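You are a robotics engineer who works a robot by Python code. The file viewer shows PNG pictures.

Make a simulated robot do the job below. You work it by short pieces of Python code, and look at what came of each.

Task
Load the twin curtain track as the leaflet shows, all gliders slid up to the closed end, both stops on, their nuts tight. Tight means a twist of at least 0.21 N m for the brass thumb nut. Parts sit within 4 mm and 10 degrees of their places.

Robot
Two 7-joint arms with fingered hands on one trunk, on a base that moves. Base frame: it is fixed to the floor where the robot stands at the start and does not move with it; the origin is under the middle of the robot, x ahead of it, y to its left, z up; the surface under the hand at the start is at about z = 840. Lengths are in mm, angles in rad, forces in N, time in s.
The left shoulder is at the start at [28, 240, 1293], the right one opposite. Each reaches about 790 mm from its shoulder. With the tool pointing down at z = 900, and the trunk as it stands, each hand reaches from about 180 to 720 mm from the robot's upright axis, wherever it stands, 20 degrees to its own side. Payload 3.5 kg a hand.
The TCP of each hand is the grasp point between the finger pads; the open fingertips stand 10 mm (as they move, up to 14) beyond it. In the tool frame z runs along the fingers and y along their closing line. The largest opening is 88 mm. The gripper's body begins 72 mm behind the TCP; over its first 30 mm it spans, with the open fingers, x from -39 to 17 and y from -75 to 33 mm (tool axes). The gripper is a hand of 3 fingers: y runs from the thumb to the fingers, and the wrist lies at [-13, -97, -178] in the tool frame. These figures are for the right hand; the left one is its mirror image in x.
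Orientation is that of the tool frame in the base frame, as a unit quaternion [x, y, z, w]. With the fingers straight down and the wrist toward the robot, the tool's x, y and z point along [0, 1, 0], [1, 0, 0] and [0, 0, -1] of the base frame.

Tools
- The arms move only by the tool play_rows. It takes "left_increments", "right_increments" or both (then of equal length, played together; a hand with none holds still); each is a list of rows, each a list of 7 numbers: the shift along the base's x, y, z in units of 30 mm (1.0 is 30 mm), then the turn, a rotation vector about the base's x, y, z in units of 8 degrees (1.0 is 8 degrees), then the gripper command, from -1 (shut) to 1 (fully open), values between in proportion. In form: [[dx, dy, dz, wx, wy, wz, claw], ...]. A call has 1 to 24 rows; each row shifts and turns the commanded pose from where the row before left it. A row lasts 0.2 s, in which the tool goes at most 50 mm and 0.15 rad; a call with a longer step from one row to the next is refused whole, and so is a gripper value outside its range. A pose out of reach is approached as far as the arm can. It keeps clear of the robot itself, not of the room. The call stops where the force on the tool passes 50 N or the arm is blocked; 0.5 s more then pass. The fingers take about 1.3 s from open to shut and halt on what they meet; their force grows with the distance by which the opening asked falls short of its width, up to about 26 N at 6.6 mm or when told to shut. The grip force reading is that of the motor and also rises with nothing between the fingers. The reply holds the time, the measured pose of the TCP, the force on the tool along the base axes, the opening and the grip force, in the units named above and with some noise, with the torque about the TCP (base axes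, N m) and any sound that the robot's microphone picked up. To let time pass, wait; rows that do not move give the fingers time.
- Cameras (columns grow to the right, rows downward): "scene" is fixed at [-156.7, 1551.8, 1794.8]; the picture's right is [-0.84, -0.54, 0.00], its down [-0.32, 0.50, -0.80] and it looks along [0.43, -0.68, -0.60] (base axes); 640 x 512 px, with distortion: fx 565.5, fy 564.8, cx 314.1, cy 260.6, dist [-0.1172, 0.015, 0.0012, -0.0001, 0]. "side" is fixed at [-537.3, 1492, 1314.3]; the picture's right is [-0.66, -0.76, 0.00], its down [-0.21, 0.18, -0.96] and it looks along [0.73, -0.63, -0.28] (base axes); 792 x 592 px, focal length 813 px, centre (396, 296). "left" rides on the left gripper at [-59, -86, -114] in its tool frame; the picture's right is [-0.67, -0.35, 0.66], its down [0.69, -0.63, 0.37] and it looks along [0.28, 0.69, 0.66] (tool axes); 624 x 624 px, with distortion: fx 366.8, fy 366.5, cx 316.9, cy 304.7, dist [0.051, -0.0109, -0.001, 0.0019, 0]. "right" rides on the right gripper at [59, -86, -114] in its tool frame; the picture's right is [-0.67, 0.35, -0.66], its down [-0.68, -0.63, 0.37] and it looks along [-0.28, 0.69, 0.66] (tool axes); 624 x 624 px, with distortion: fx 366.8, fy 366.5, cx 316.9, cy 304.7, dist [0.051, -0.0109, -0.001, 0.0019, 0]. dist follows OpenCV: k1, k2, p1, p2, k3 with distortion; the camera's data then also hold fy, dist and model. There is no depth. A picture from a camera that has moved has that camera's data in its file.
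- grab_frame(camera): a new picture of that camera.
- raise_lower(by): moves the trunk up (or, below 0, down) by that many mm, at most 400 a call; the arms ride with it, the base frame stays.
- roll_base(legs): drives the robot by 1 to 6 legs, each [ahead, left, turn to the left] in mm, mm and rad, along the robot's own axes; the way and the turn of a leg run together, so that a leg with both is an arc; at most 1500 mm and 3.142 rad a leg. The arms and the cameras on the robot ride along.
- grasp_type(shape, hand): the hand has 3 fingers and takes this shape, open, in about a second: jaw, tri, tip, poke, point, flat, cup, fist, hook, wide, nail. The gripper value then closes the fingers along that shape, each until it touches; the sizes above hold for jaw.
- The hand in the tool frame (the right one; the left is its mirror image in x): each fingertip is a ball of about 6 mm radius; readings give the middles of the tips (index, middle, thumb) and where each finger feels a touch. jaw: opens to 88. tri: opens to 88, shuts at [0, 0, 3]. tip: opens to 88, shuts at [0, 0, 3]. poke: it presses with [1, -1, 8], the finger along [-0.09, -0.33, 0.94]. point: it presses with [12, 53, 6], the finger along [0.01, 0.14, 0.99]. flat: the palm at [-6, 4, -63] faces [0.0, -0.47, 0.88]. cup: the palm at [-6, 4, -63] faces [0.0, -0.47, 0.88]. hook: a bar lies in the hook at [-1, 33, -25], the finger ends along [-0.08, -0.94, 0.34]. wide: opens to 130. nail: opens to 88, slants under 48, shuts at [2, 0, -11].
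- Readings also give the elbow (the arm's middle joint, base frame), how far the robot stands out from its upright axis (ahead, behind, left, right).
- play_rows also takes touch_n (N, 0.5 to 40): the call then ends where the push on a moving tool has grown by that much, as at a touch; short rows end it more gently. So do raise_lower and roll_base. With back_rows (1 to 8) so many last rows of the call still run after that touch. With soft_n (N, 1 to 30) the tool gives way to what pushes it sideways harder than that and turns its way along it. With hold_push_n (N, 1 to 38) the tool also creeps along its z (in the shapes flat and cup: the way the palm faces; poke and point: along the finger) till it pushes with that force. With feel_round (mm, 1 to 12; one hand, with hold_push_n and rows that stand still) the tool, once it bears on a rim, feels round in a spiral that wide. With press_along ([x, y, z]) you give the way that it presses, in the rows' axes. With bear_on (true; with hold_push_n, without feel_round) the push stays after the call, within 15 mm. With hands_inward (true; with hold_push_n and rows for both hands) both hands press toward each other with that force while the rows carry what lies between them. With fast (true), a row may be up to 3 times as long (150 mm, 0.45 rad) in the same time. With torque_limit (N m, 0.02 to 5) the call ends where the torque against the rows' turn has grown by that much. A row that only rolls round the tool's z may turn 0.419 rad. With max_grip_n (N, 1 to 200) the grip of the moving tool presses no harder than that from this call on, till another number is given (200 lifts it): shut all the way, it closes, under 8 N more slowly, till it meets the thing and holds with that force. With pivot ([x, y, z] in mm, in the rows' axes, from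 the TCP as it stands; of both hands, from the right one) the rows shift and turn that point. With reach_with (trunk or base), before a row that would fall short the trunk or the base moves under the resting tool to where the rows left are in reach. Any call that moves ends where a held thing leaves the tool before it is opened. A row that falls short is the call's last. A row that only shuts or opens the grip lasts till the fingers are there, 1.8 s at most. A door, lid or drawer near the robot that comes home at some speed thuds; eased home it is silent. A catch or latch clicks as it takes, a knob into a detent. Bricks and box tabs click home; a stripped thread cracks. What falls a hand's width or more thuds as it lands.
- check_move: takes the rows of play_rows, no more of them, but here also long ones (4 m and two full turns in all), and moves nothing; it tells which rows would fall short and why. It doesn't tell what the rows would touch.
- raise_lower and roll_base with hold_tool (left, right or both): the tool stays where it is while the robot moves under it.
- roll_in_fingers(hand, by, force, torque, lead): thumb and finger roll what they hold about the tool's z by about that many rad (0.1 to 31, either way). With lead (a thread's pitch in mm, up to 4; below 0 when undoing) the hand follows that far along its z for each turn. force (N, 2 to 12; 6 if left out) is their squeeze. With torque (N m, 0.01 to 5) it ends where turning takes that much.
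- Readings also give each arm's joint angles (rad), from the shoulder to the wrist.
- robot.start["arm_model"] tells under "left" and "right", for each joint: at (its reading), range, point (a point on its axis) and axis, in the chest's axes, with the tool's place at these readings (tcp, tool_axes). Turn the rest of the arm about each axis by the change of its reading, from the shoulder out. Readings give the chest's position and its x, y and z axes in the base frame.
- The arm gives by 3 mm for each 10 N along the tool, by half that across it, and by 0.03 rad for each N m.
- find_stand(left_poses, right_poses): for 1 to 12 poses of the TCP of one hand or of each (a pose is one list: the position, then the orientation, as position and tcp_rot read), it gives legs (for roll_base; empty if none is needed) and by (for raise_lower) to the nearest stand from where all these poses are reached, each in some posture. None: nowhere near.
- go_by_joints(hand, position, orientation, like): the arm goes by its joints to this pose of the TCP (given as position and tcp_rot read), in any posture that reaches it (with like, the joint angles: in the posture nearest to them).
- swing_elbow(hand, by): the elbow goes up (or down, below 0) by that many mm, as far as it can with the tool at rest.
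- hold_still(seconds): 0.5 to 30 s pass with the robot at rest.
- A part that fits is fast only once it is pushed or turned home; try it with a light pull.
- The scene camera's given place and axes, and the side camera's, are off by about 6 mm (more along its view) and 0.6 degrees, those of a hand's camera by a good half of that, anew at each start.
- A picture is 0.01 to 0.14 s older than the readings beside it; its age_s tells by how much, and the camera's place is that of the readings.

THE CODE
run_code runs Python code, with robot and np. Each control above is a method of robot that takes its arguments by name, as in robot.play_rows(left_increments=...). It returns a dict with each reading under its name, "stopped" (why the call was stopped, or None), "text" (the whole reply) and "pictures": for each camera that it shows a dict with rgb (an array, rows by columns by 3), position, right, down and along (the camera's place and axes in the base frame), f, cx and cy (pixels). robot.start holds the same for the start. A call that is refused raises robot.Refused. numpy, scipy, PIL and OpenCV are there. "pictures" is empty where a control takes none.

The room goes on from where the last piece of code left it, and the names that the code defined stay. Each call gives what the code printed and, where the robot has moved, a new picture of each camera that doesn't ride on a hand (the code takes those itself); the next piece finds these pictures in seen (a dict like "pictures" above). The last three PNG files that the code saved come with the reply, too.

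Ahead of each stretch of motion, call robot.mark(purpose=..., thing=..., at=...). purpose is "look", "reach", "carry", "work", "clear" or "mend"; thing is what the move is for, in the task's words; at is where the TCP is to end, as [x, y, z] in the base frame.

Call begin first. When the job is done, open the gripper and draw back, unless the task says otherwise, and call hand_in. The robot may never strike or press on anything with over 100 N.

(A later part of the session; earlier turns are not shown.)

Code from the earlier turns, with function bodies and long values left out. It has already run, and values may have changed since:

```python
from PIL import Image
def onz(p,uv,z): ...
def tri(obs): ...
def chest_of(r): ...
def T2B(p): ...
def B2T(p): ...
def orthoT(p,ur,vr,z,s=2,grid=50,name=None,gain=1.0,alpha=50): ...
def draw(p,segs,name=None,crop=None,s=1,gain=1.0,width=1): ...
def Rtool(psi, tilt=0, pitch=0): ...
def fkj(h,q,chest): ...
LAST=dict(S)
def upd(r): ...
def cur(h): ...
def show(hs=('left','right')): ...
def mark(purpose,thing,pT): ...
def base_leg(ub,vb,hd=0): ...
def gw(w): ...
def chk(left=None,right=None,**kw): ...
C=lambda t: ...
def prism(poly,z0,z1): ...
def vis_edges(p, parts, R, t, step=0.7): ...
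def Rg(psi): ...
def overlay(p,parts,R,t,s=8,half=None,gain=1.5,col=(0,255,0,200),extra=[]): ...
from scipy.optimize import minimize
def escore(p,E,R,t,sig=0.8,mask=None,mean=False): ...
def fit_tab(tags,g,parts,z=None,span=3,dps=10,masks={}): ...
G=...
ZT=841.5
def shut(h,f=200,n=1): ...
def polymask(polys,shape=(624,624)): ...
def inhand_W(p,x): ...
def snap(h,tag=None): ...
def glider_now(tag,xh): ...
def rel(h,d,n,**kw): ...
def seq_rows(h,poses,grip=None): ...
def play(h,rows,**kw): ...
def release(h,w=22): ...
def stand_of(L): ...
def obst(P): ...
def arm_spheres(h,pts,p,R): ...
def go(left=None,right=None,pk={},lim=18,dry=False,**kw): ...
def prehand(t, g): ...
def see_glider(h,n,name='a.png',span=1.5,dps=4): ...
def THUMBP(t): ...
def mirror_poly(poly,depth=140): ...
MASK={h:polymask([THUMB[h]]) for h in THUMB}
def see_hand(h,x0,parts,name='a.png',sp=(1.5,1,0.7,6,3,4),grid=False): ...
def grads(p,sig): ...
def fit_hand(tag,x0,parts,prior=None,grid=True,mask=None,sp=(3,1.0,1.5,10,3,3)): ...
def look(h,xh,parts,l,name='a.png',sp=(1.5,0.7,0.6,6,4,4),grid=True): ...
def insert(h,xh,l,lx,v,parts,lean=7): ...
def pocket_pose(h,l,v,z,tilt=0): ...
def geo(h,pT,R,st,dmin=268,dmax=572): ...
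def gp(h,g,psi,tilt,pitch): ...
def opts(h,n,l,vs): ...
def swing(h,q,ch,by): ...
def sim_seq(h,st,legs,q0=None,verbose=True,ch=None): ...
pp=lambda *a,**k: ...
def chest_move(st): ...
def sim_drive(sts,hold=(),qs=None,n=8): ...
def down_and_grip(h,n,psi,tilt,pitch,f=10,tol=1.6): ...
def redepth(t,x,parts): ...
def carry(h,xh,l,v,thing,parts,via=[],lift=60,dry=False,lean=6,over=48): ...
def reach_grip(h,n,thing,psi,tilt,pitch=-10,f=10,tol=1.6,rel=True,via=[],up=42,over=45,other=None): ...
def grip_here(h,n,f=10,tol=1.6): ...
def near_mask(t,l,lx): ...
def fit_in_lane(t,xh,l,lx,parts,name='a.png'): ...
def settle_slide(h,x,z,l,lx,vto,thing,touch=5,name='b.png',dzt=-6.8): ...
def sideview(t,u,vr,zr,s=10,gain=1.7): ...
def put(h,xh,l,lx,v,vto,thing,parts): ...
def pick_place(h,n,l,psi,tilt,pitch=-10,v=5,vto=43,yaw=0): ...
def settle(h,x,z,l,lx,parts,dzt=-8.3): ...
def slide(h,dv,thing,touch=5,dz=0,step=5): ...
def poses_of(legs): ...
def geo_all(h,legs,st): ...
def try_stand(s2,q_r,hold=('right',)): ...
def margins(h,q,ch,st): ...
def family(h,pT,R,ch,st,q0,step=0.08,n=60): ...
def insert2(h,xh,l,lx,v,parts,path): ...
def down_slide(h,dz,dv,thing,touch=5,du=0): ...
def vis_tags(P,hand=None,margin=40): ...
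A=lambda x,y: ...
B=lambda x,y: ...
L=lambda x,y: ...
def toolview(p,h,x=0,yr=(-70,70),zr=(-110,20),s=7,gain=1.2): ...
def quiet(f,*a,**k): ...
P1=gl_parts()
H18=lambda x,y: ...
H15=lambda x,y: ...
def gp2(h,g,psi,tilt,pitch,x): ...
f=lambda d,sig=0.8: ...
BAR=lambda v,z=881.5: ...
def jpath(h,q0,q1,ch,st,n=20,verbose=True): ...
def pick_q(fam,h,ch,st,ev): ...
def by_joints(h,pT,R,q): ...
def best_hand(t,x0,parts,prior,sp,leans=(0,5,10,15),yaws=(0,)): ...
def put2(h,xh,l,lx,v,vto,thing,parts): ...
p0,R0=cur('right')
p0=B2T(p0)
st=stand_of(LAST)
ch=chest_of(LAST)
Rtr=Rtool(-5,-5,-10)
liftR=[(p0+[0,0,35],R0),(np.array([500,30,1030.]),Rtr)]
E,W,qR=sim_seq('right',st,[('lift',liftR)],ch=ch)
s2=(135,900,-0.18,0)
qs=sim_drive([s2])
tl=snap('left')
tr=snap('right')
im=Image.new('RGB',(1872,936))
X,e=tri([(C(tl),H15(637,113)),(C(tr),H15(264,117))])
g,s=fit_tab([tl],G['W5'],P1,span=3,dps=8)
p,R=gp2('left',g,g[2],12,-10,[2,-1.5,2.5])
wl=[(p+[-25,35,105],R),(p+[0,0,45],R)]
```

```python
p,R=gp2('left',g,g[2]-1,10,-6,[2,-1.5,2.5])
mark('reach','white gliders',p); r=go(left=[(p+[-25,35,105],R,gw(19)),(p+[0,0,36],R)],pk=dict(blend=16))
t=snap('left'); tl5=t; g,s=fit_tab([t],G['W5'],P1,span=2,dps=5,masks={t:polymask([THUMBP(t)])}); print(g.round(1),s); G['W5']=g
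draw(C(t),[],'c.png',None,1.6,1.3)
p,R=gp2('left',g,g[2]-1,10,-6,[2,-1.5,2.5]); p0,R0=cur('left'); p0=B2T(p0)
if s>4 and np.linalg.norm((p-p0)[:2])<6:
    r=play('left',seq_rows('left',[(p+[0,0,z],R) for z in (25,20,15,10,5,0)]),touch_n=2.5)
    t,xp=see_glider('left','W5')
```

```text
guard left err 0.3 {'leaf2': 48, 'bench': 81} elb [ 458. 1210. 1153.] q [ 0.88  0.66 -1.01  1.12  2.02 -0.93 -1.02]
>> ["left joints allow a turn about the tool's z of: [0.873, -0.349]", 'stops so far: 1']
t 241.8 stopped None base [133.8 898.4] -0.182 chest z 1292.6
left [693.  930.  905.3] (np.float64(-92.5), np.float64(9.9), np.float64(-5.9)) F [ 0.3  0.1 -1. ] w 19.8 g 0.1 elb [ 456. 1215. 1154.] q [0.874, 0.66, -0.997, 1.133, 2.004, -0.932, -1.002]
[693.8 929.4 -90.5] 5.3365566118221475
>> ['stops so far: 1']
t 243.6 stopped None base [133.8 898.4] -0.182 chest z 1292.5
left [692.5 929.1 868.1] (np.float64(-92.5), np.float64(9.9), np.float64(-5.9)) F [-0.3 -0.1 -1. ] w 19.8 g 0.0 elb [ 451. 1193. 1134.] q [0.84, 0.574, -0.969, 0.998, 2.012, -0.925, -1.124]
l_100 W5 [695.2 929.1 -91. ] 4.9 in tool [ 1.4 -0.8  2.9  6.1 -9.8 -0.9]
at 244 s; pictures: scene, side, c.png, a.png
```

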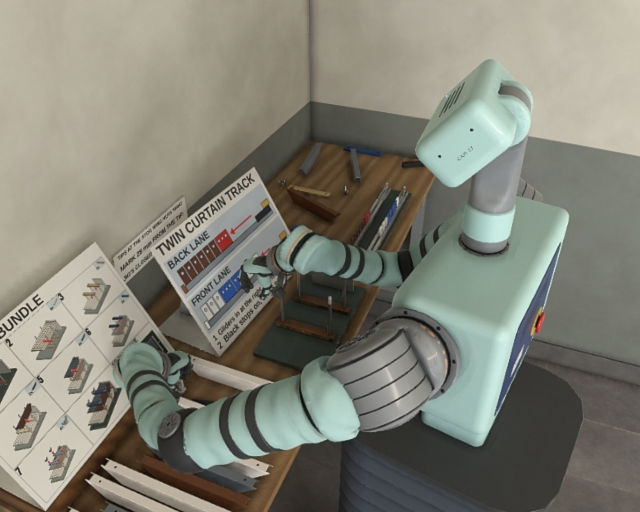

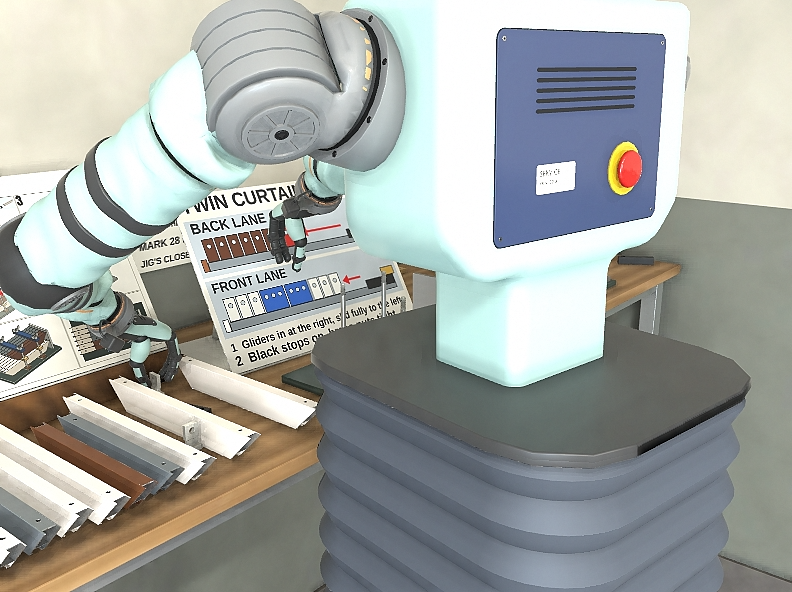

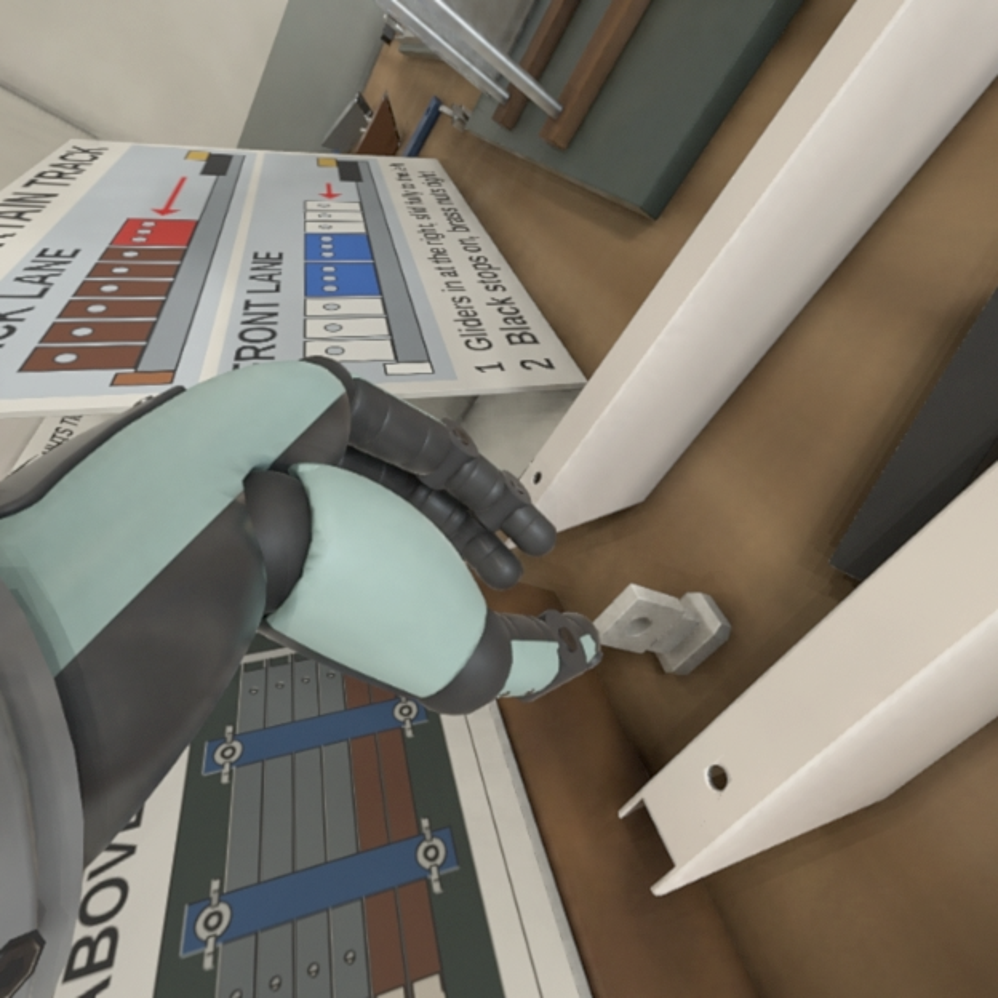

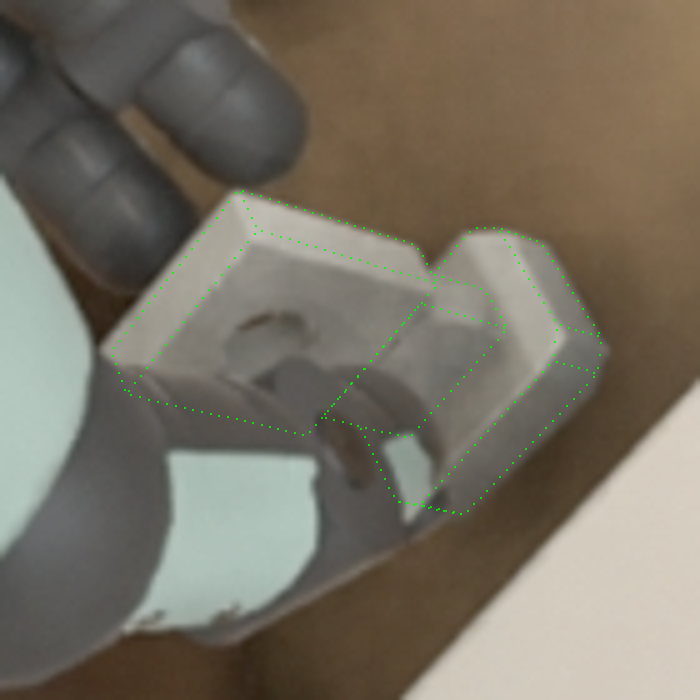

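```python
shut('left',10); x0=xp.copy(); x0[1]=-2; x0[3]=6; x0[5]=0
t=snap('left'); XL,s=fit_hand(t,x0,P1,grid=True,sp=(2,1,0.5,8,4,6)); XL=best_hand(t,XL,P1,x0,(2,1,0.5,8,4,6)); print(glider_now(t,XL),LAST['left_fingertips'])
overlay(C(t),P1,*inhand_W(C(t),XL),800,half=70).save('b.png')
pl0=B2T(cur('left')[0])
p,R=gp2('right',G['W6'],4,-9,-10,[-2.7,-2.0,2.8])
wl=[(pl0+[-2,0,30],None),(pl0+[-8,0,75],None),(np.array([600,1200,1045.]),Rtool(-15,10,-6))]
wr=[(np.array([570,800,1030.]),None),(p+[5,-70,130],R,gw(18)),(p+[0,0,40],R)]
go(left=wl,right=wr,pk=dict(blend=14),dry=True); chk(left=wl,right=wr)
```

```text
['left_fingertips: [[-5.1, 6.0, 2.8], [8.3, 5.7, 3.2], [-0.2, -6.4, 1.5]]', "left joints allow a turn about the tool's z of: [0.524, -0.349]", 'stops so far: 1']
t 245.3 stopped None base [133.8 898.4] -0.182 chest z 1292.6
left [692.4 929.1 868.5] (np.float64(-92.5), np.float64(9.9), np.float64(-5.9)) F [-0.1 -0.3  1.6] w 2.5 g 7.3 elb [ 452. 1193. 1132.] q [0.84, 0.576, -0.97, 1.0, 2.011, -0.923, -1.122]
[([1.1, 0.3, 1.8, 3.1, -11.2, -2.1], np.float64(4.46)), ([1.0, 0.3, 1.7, 3.1, -11.2, -2.1], np.float64(4.46)), ([1.2, 0.5, 2.0, 3.2, -11.3, -2.0], np.float64(4.45))]
(array([693.94, 926.68, 843.12]), {'psi': -90.1, 'lean': 1.5, 'roll': 3.0}) [[-5.1, 6.0, 2.8], [8.3, 5.7, 3.2], [-0.2, -6.4, 1.5]]
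 guard left err 0.3 {'leaf': 87, 'leaf2': 40, 'bench': 64} elb [ 303. 1412. 1314.] q [ 0.37  1.66 -0.7   2.24  0.89 -0.97  1.3 ]
 guard right err 0.2 {'bench': 80, 'col': 25} elb [ 327.  730. 1089.] q [ 0.84 -0.18 -1.35  1.32  0.48 -1.83  1.88]
 rows 14
check 14 every row is in reach
left fingertips at the last pose, as now bent (base frame): [[390.0, 1280.0, 1039.0], [391.0, 1294.0, 1042.0], [378.0, 1286.0, 1040.0]]
right fingertips at the last pose, as now bent (base frame): [[353.0, 1089.0, 910.0], [356.0, 1075.0, 911.0], [321.0, 1075.0, 904.0]]
at 245 s; pictures: scene, side, b.png
```

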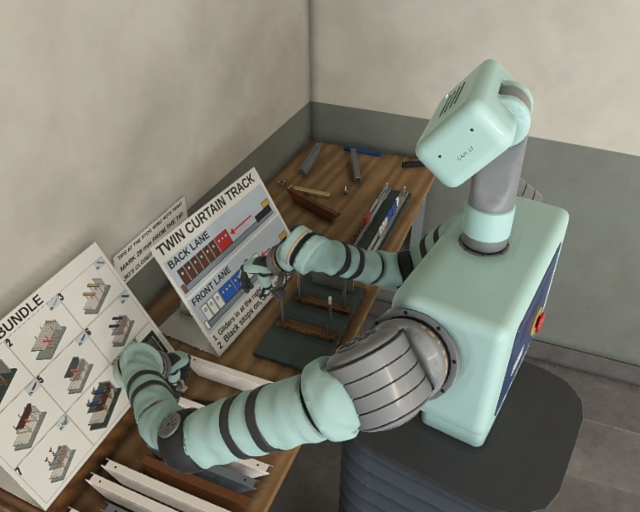

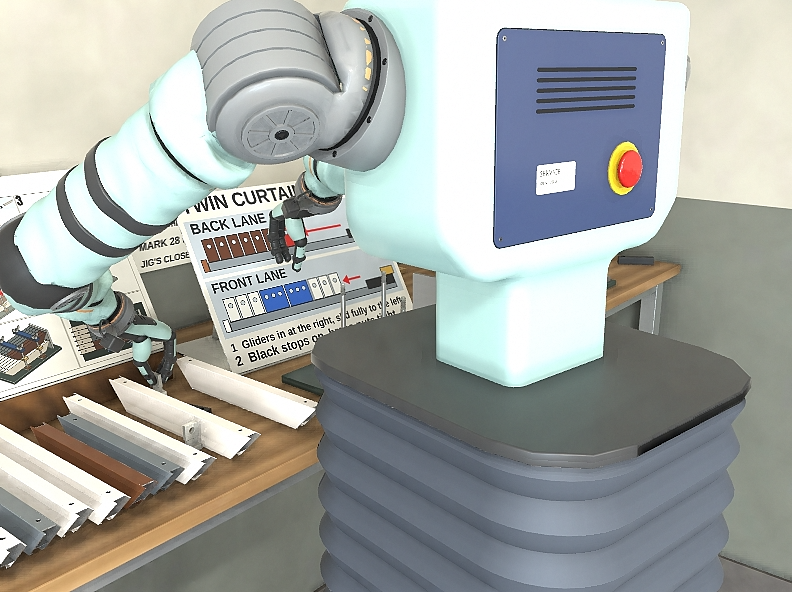

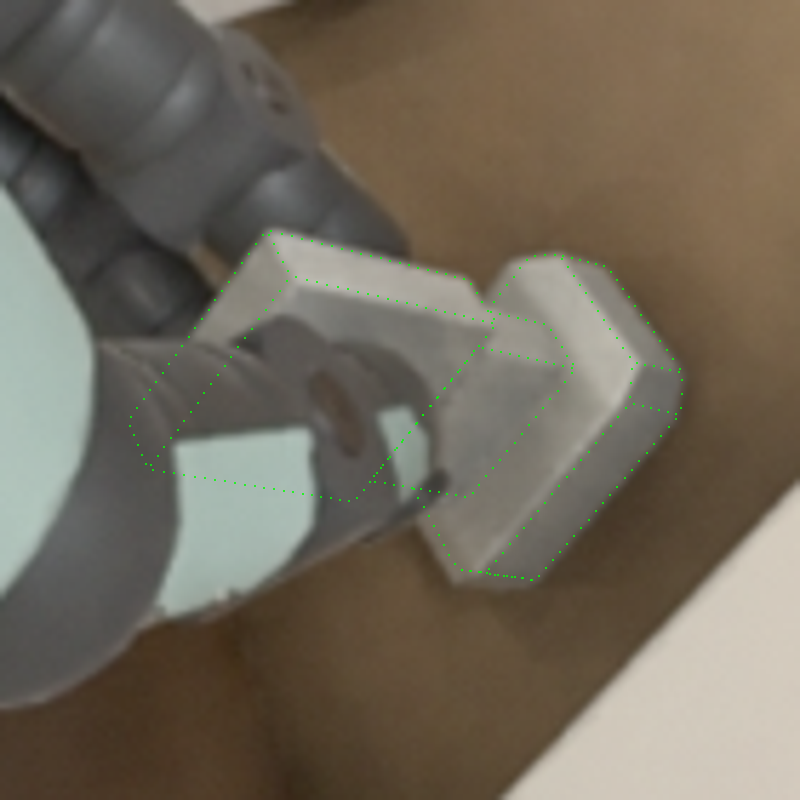

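```python
wl=[(pl0+[-2,0,30],None),(pl0+[-8,0,75],None),(np.array([610,1130,1045.]),Rtool(-25,10,-6))]
mark('reach','white gliders',p+[0,0,40]); r=go(left=wl,right=wr,pk=dict(blend=14))
tl=snap('left'); XL=best_hand(tl,XL,P1,[1.4,-0.5,2.4,5,-10,0],(2,0.8,0.6,8,4,6)); overlay(C(tl),P1,*inhand_W(C(tl),XL),800,half=70).save('b.png')
tr=snap('right'); tr6=tr; g,s=fit_tab([tr],G['W6'],P1,span=3,dps=8,masks={tr:polymask([THUMBP(tr)])}); print(tr,g.round(1),s,prehand(tr,g).round(1))
a=overlay(C(tr),P1,Rg(g[2]),T2B([g[0],g[1],ZT]),900,half=80); b=orthoT(C(tr),(475,565),(960,1030),881.5,s=10,grid=5,gain=1.0)
im=Image.new('RGB',(1600,900)); im.paste(a,(0,0)); im.paste(b,(900,0)); im.save('a.png')
```

```text
guard left err 0.2 {'leaf': 87, 'leaf2': 40, 'bench': 63} elb [ 341. 1395. 1274.] q [ 0.55  1.48 -0.79  2.24  0.95 -1.08  1.16]
 guard right err 0.3 {'bench': 80, 'col': 25} elb [ 327.  730. 1089.] q [ 0.84 -0.18 -1.35  1.32  0.48 -1.83  1.88]
 arms apart 72
>> ["left joints allow a turn about the tool's z of: [4.887, -1.222]", "right joints allow a turn about the tool's z of: [0.175, -1.396]", 'stops so far: 1']
t 248.4 stopped None base [133.8 898.4] -0.182 chest z 1291.9
left [ 609.4 1131.7 1042.2] (np.float64(-25.7), np.float64(10.0), np.float64(-6.0)) F [ 0.   0.2 -0.2] w 3.6 g 10.2 elb [ 339. 1397. 1276.] q [0.564, 1.482, -0.81, 2.248, 0.941, -1.086, 1.187]
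right [ 517.4 1005.8  910.4] (np.float64(5.5), np.float64(-9.5), np.float64(-10.0)) F [-0.9  0.6  0. ] w 18.0 g 0.0 elb [ 345.  724. 1107.] q [0.944, -0.157, -1.443, 1.346, 0.616, -1.866, 2.002]
[([0.3, -0.9, 0.9, 2.6, -10.4, -2.8], np.float64(5.08)), ([0.6, -0.3, 1.7, 3.1, -10.9, -2.6], np.float64(5.06)), ([0.4, -0.7, 1.2, 2.5, -10.7, -1.8], np.float64(5.05))]
r_103 [ 514.7 1002.6   -1.1] 5.713840047828699 [ 3.5 -9.2 43.1 10.6  8.8  5.8]
at 248 s; pictures: scene, side, b.png, a.png
```

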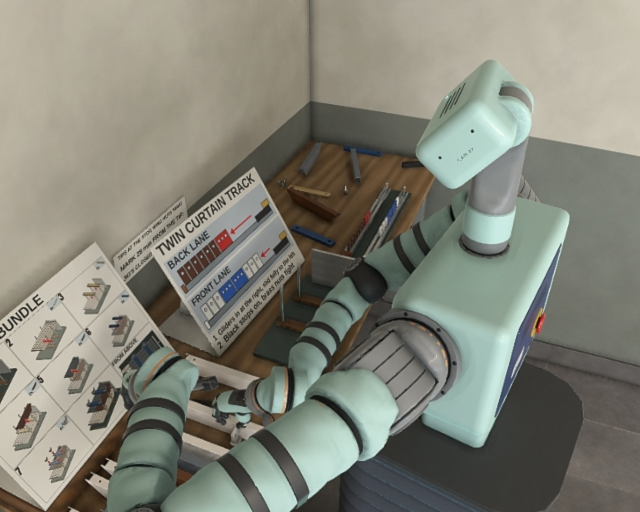

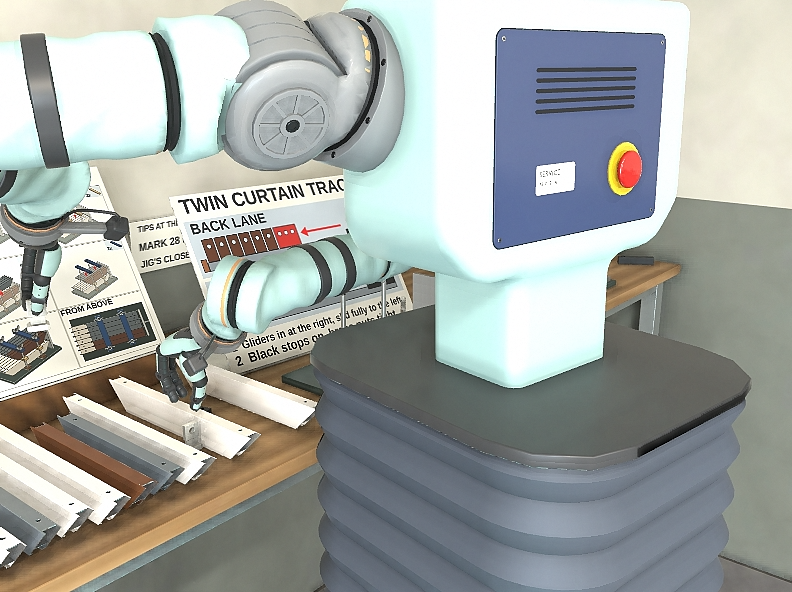

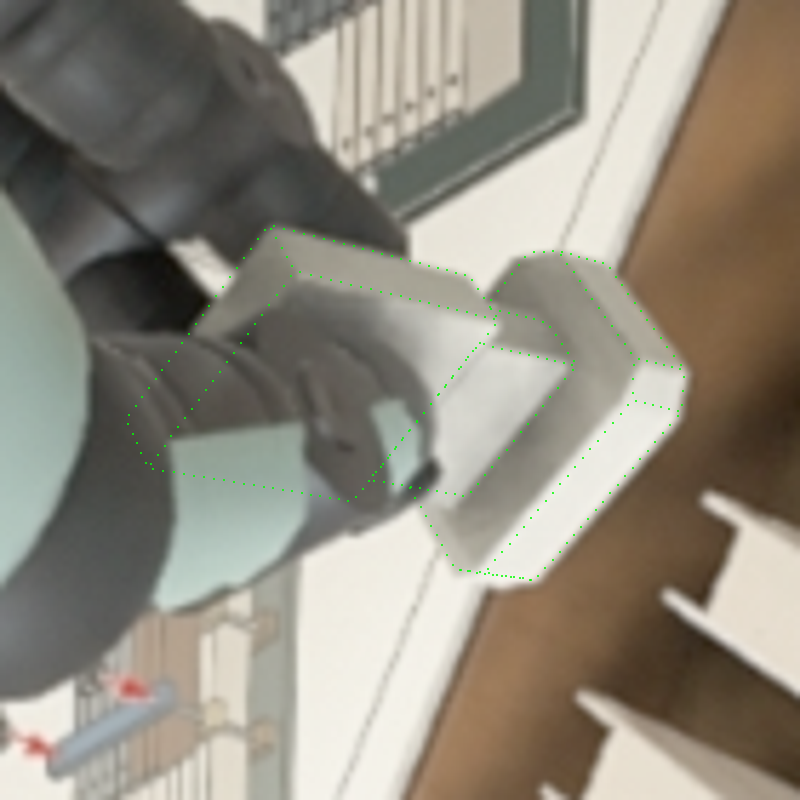

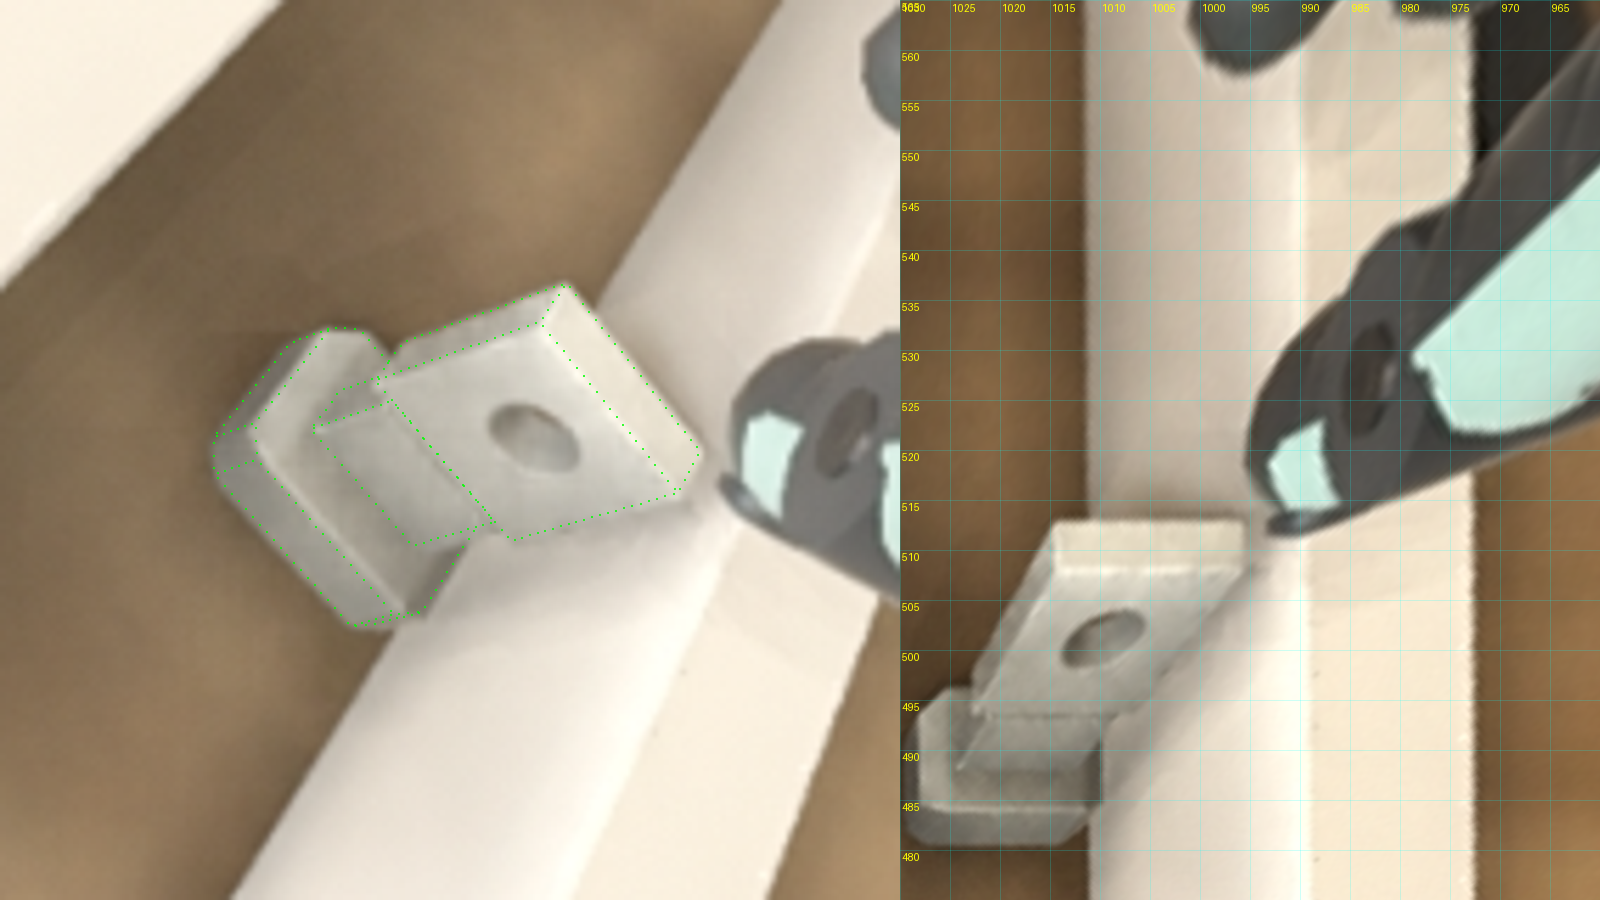

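```python
G['W6']=g; p,R=gp2('right',g,3,-9,-10,[-3.1,-2.0,2.8]); print(p)
tips=np.array([[4.5,7,3.5],[-9.3,7,2.5],[0,-7,2]]); print(B2T(T2B(p)+tips@R.T).round(1).tolist())
mark('reach','white gliders',p)
r=play('right',seq_rows('right',[(p+[0,0,z],R) for z in (30,20,15,10,5,0)]),touch_n=2.5)
t,xp=see_glider('right','W6'); print(LAST['right_fingertips'],[l for l in r['text'].split('\n') if 'touch' in l])
```

```text
[ 516.004967   1006.26822063  870.44842694]
[[523.3, 1010.8, 867.5], [523.8, 997.3, 870.7], [509.5, 1005.4, 867.3]]
>> ['stops so far: 1']
t 250.5 stopped None base [133.8 898.4] -0.182 chest z 1290.8
right [ 516.9 1005.6  869. ] (np.float64(4.4), np.float64(-8.9), np.float64(-9.9)) F [ 0.1  0.3 -0.1] w 18.0 g 0.0 elb [ 349.  737. 1110.] q [0.974, -0.188, -1.569, 1.208, 0.611, -1.724, 2.073]
r_104 W6 [ 514.3 1002.7   -1.2] 5.45 in tool [-1.9 -3.1  1.2 10.3  8.4  5. ]
[[5.0, 14.5, 3.6], [-9.1, 15.4, 4.3], [-0.2, -15.5, 2.8]] ['left_touch: [[-4.9, 2.4, 3.9], [8.7, 1.6, 2.1], [-0.5, -2.8, 1.9]]']
at 250 s; pictures: scene, side, a.png
```

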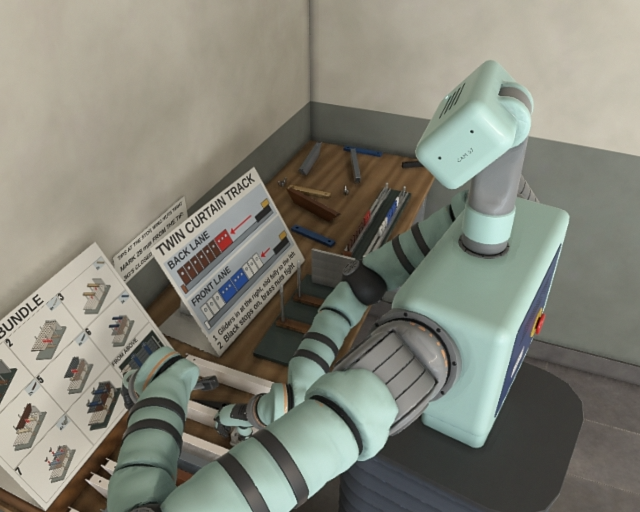

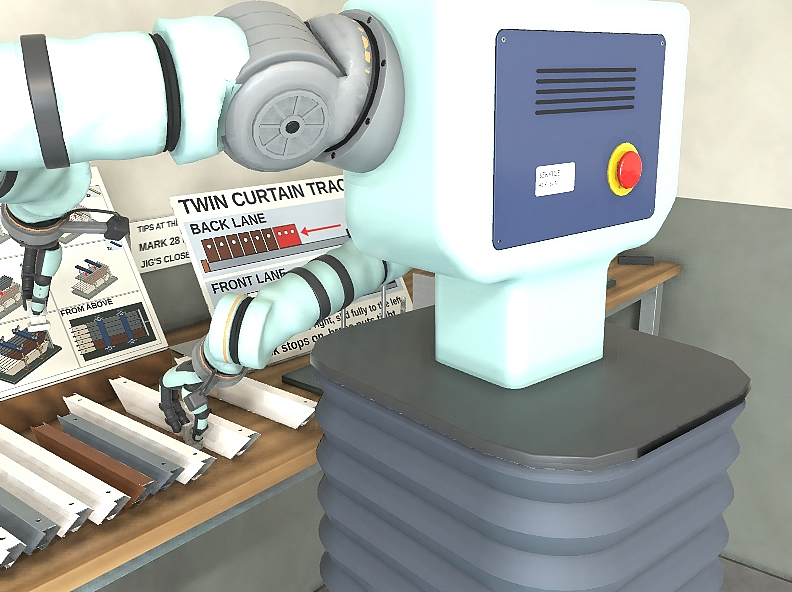

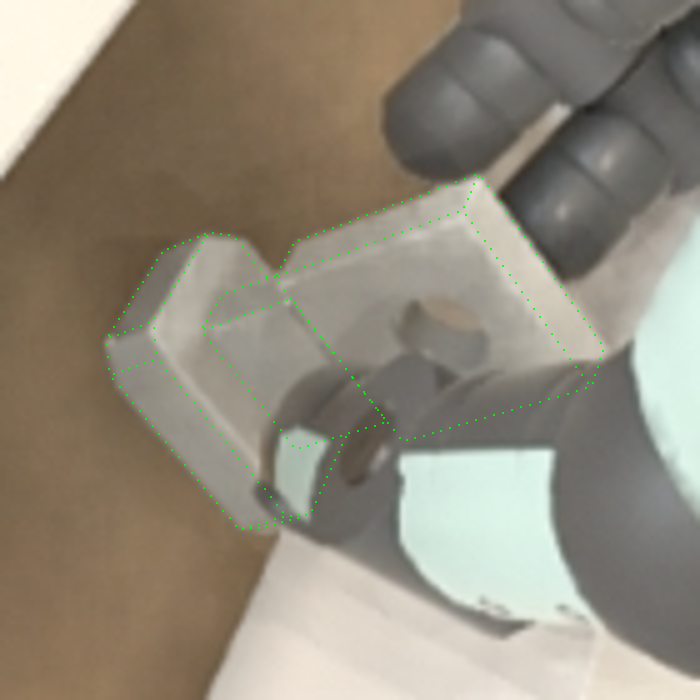

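```python
shut('right',10); x0=xp.copy(); x0[1]=-3.0; x0[3]=9; x0[5]=4
t=snap('right'); XR,s=fit_hand(t,x0,P1,grid=True,sp=(2,1,0.7,8,4,6)); XR=best_hand(t,XR,P1,x0,(2,1,0.7,8,4,6)); print(glider_now(t,XR),LAST['right_fingertips'])
overlay(C(t),P1,*inhand_W(C(t),XR),800,half=70).save('b.png')
vt=[x for x in vis_tags([490,-295,850],margin=10) if x[3]]; vt.sort(key=lambda x:x[1]); print(vt[:14])
im=Image.new('RGB',(1800,1200))
for i,x in enumerate(vt[:6]):
    c=x[2].astype(int); im.paste(draw(C(x[0]),[],None,(c[0]-100,c[1]-100,c[0]+100,c[1]+100),3,1.8),(600*(i%3),600*(i//3)))
im.save('a.png')
```

```text
['right_fingertips: [[6.0, 5.4, 4.3], [-8.9, 4.3, 3.8], [0.9, -7.7, 1.6]]', "right joints allow a turn about the tool's z of: [0.0, -1.222]", 'stops so far: 1']
t 252.0 stopped None base [133.8 898.4] -0.182 chest z 1290.9
right [ 516.8 1005.5  869.3] (np.float64(4.4), np.float64(-8.9), np.float64(-9.9)) F [-1.  -0.1  0.3] w 0.3 g 6.9 elb [ 348.  734. 1113.] q [0.974, -0.187, -1.569, 1.21, 0.611, -1.726, 2.073]
[([-1.3, -4.1, 0.4, 4.0, 7.9, 8.2], np.float64(4.21)), ([-1.3, -4.0, 0.5, 4.1, 7.9, 8.1], np.float64(4.21)), ([-1.2, -4.3, 0.2, 4.0, 7.8, 8.3], np.float64(4.21))]
(array([ 516.01, 1003.14,  842.47]), {'psi': -4.0, 'lean': -6.5, 'roll': 0.3}) [[6.0, 5.4, 4.3], [-8.9, 4.3, 3.8], [0.9, -7.7, 1.6]]
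[('r_89', 249, array([315., 460.]), True), ('r_54', 297, array([432., 331.]), True), ('r_55', 297, array([432., 331.]), True), ('r_46', 405, array([609., 548.]), True), ('r0', 420, array([203., 450.]), True), ('r2', 438, array([450., 606.]), True), ('r_33', 484, array([499., 309.]), True), ('r_34', 484, array([499., 310.]), True), ('l_99', 1337, array([245.,  11.]), True)]
at 252 s; pictures: scene, side, b.png, a.png
```

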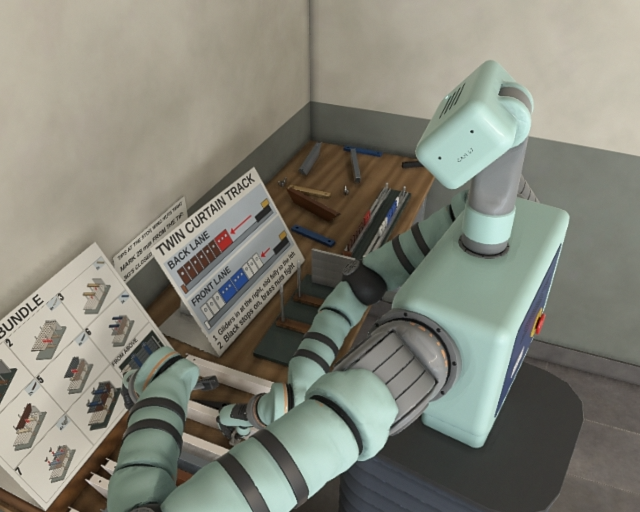

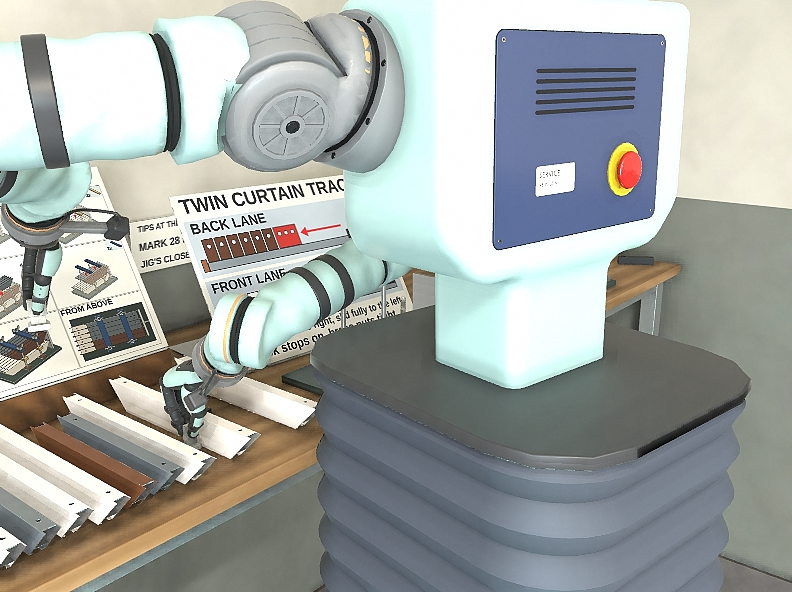

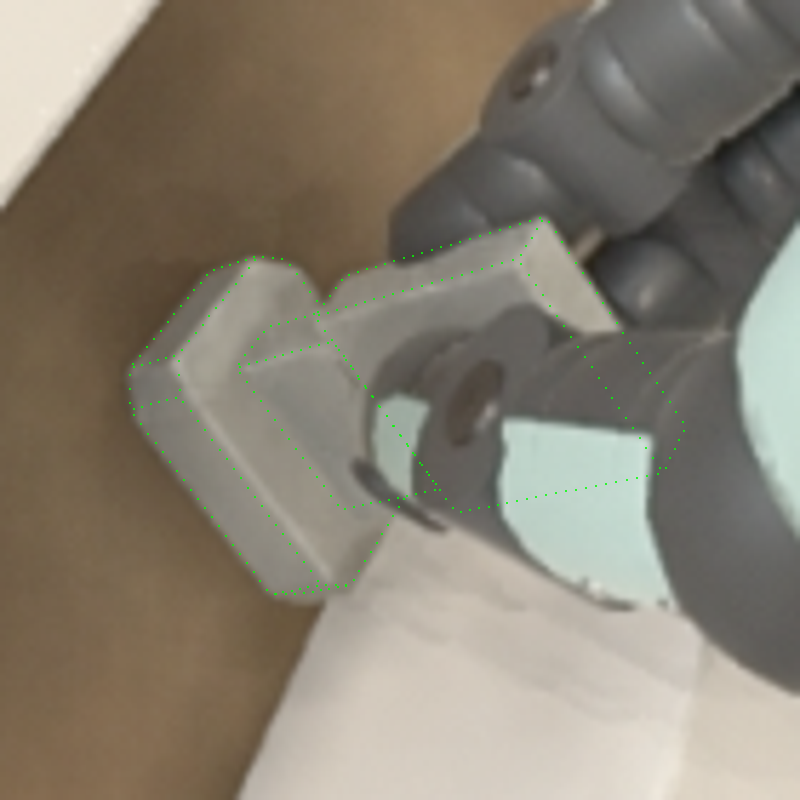

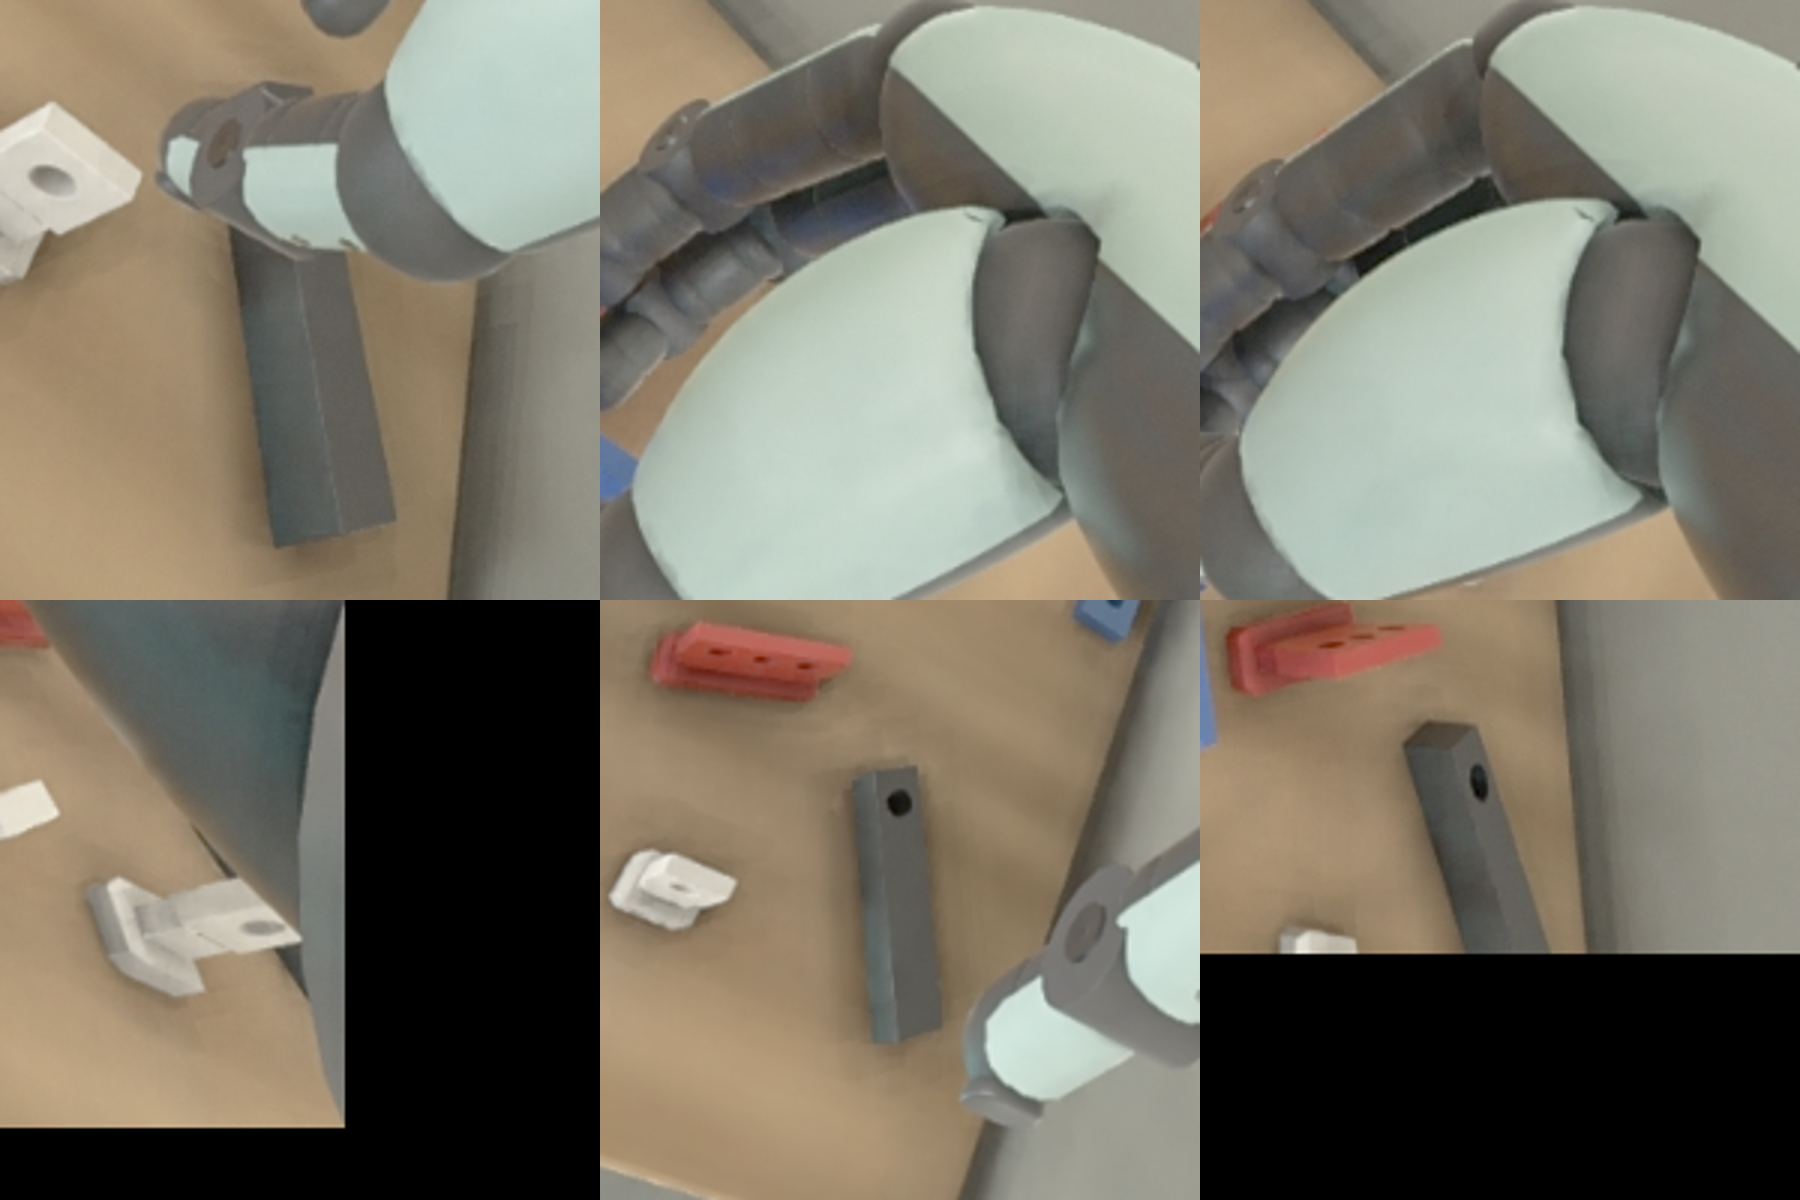

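```python
def stop_parts(W,H,e,Lb): return [prism([(W/2,Lb),(-W/2,Lb),(-W/2,-e),(W/2,-e)],0,H)]
tags=['r_89','r_76','r0','r2']; ps_=[C(k) for k in tags]; ms=[MASK['right']&polymask([THUMBP(k)]) if k in('r_89',) else None for k in tags]
def fs(x,sig):
    parts=stop_parts(x[3],x[4],x[5],x[6]); s=0
    for i,(p,m) in enumerate(zip(ps_,ms)):
        tt=T2B([x[0]+x[7+2*i],x[1]+x[8+2*i],ZT]); E=vis_edges(p,parts,Rg(x[2]),tt); s+=escore(p,E,Rg(x[2]),tt,sig,m)
    return -s+0.02*(x[7:]**2).sum()+0.05*(x[5]-11)**2
x=np.r_[515.7,-276.7,123.5,16,16,11,72,np.zeros(8)]
for sig in (2,1.2,0.8):
    x=minimize(fs,x,args=(sig,),method='Powell',options=dict(xtol=0.03,ftol=1e-4,maxfev=2500)).x; print(x.round(1),fs(x,sig))
im=Image.new('RGB',(1600,1600)); SP=stop_parts(*x[3:7])
for i,p in enumerate(ps_):
    tt=T2B([x[0]+x[7+2*i],x[1]+x[8+2*i],ZT]); circ=tt+np.array([[4.5*np.cos(a),4.5*np.sin(a),x[4]] for a in np.linspace(0,2*np.pi,24)])
    im.paste(overlay(p,SP,Rg(x[2]),tt,800,gain=1.9,extra=[(circ,(255,0,0,255))]),(800*(i%2),800*(i//2)))
im.save('a.png')
```

```text
[ 5.155e+02 -2.762e+02  1.233e+02  1.630e+01  1.660e+01  1.100e+01
  7.140e+01 -1.000e-01 -4.000e-01 -0.000e+00 -3.000e-01 -2.000e-01
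 -1.000e-01  2.000e-01  1.800e+00] -14.497480233786877
[ 5.155e+02 -2.762e+02  1.232e+02  1.620e+01  1.660e+01  1.100e+01
  7.140e+01 -0.000e+00 -4.000e-01 -0.000e+00 -3.000e-01 -2.000e-01
 -2.000e-01  3.000e-01  2.000e+00] -16.56762130786072
[ 5.155e+02 -2.762e+02  1.232e+02  1.620e+01  1.670e+01  1.100e+01
  7.140e+01 -0.000e+00 -4.000e-01 -0.000e+00 -3.000e-01 -2.000e-01
 -2.000e-01  4.000e-01  2.200e+00] -17.889158413504997
at 252 s; pictures: a.png
```

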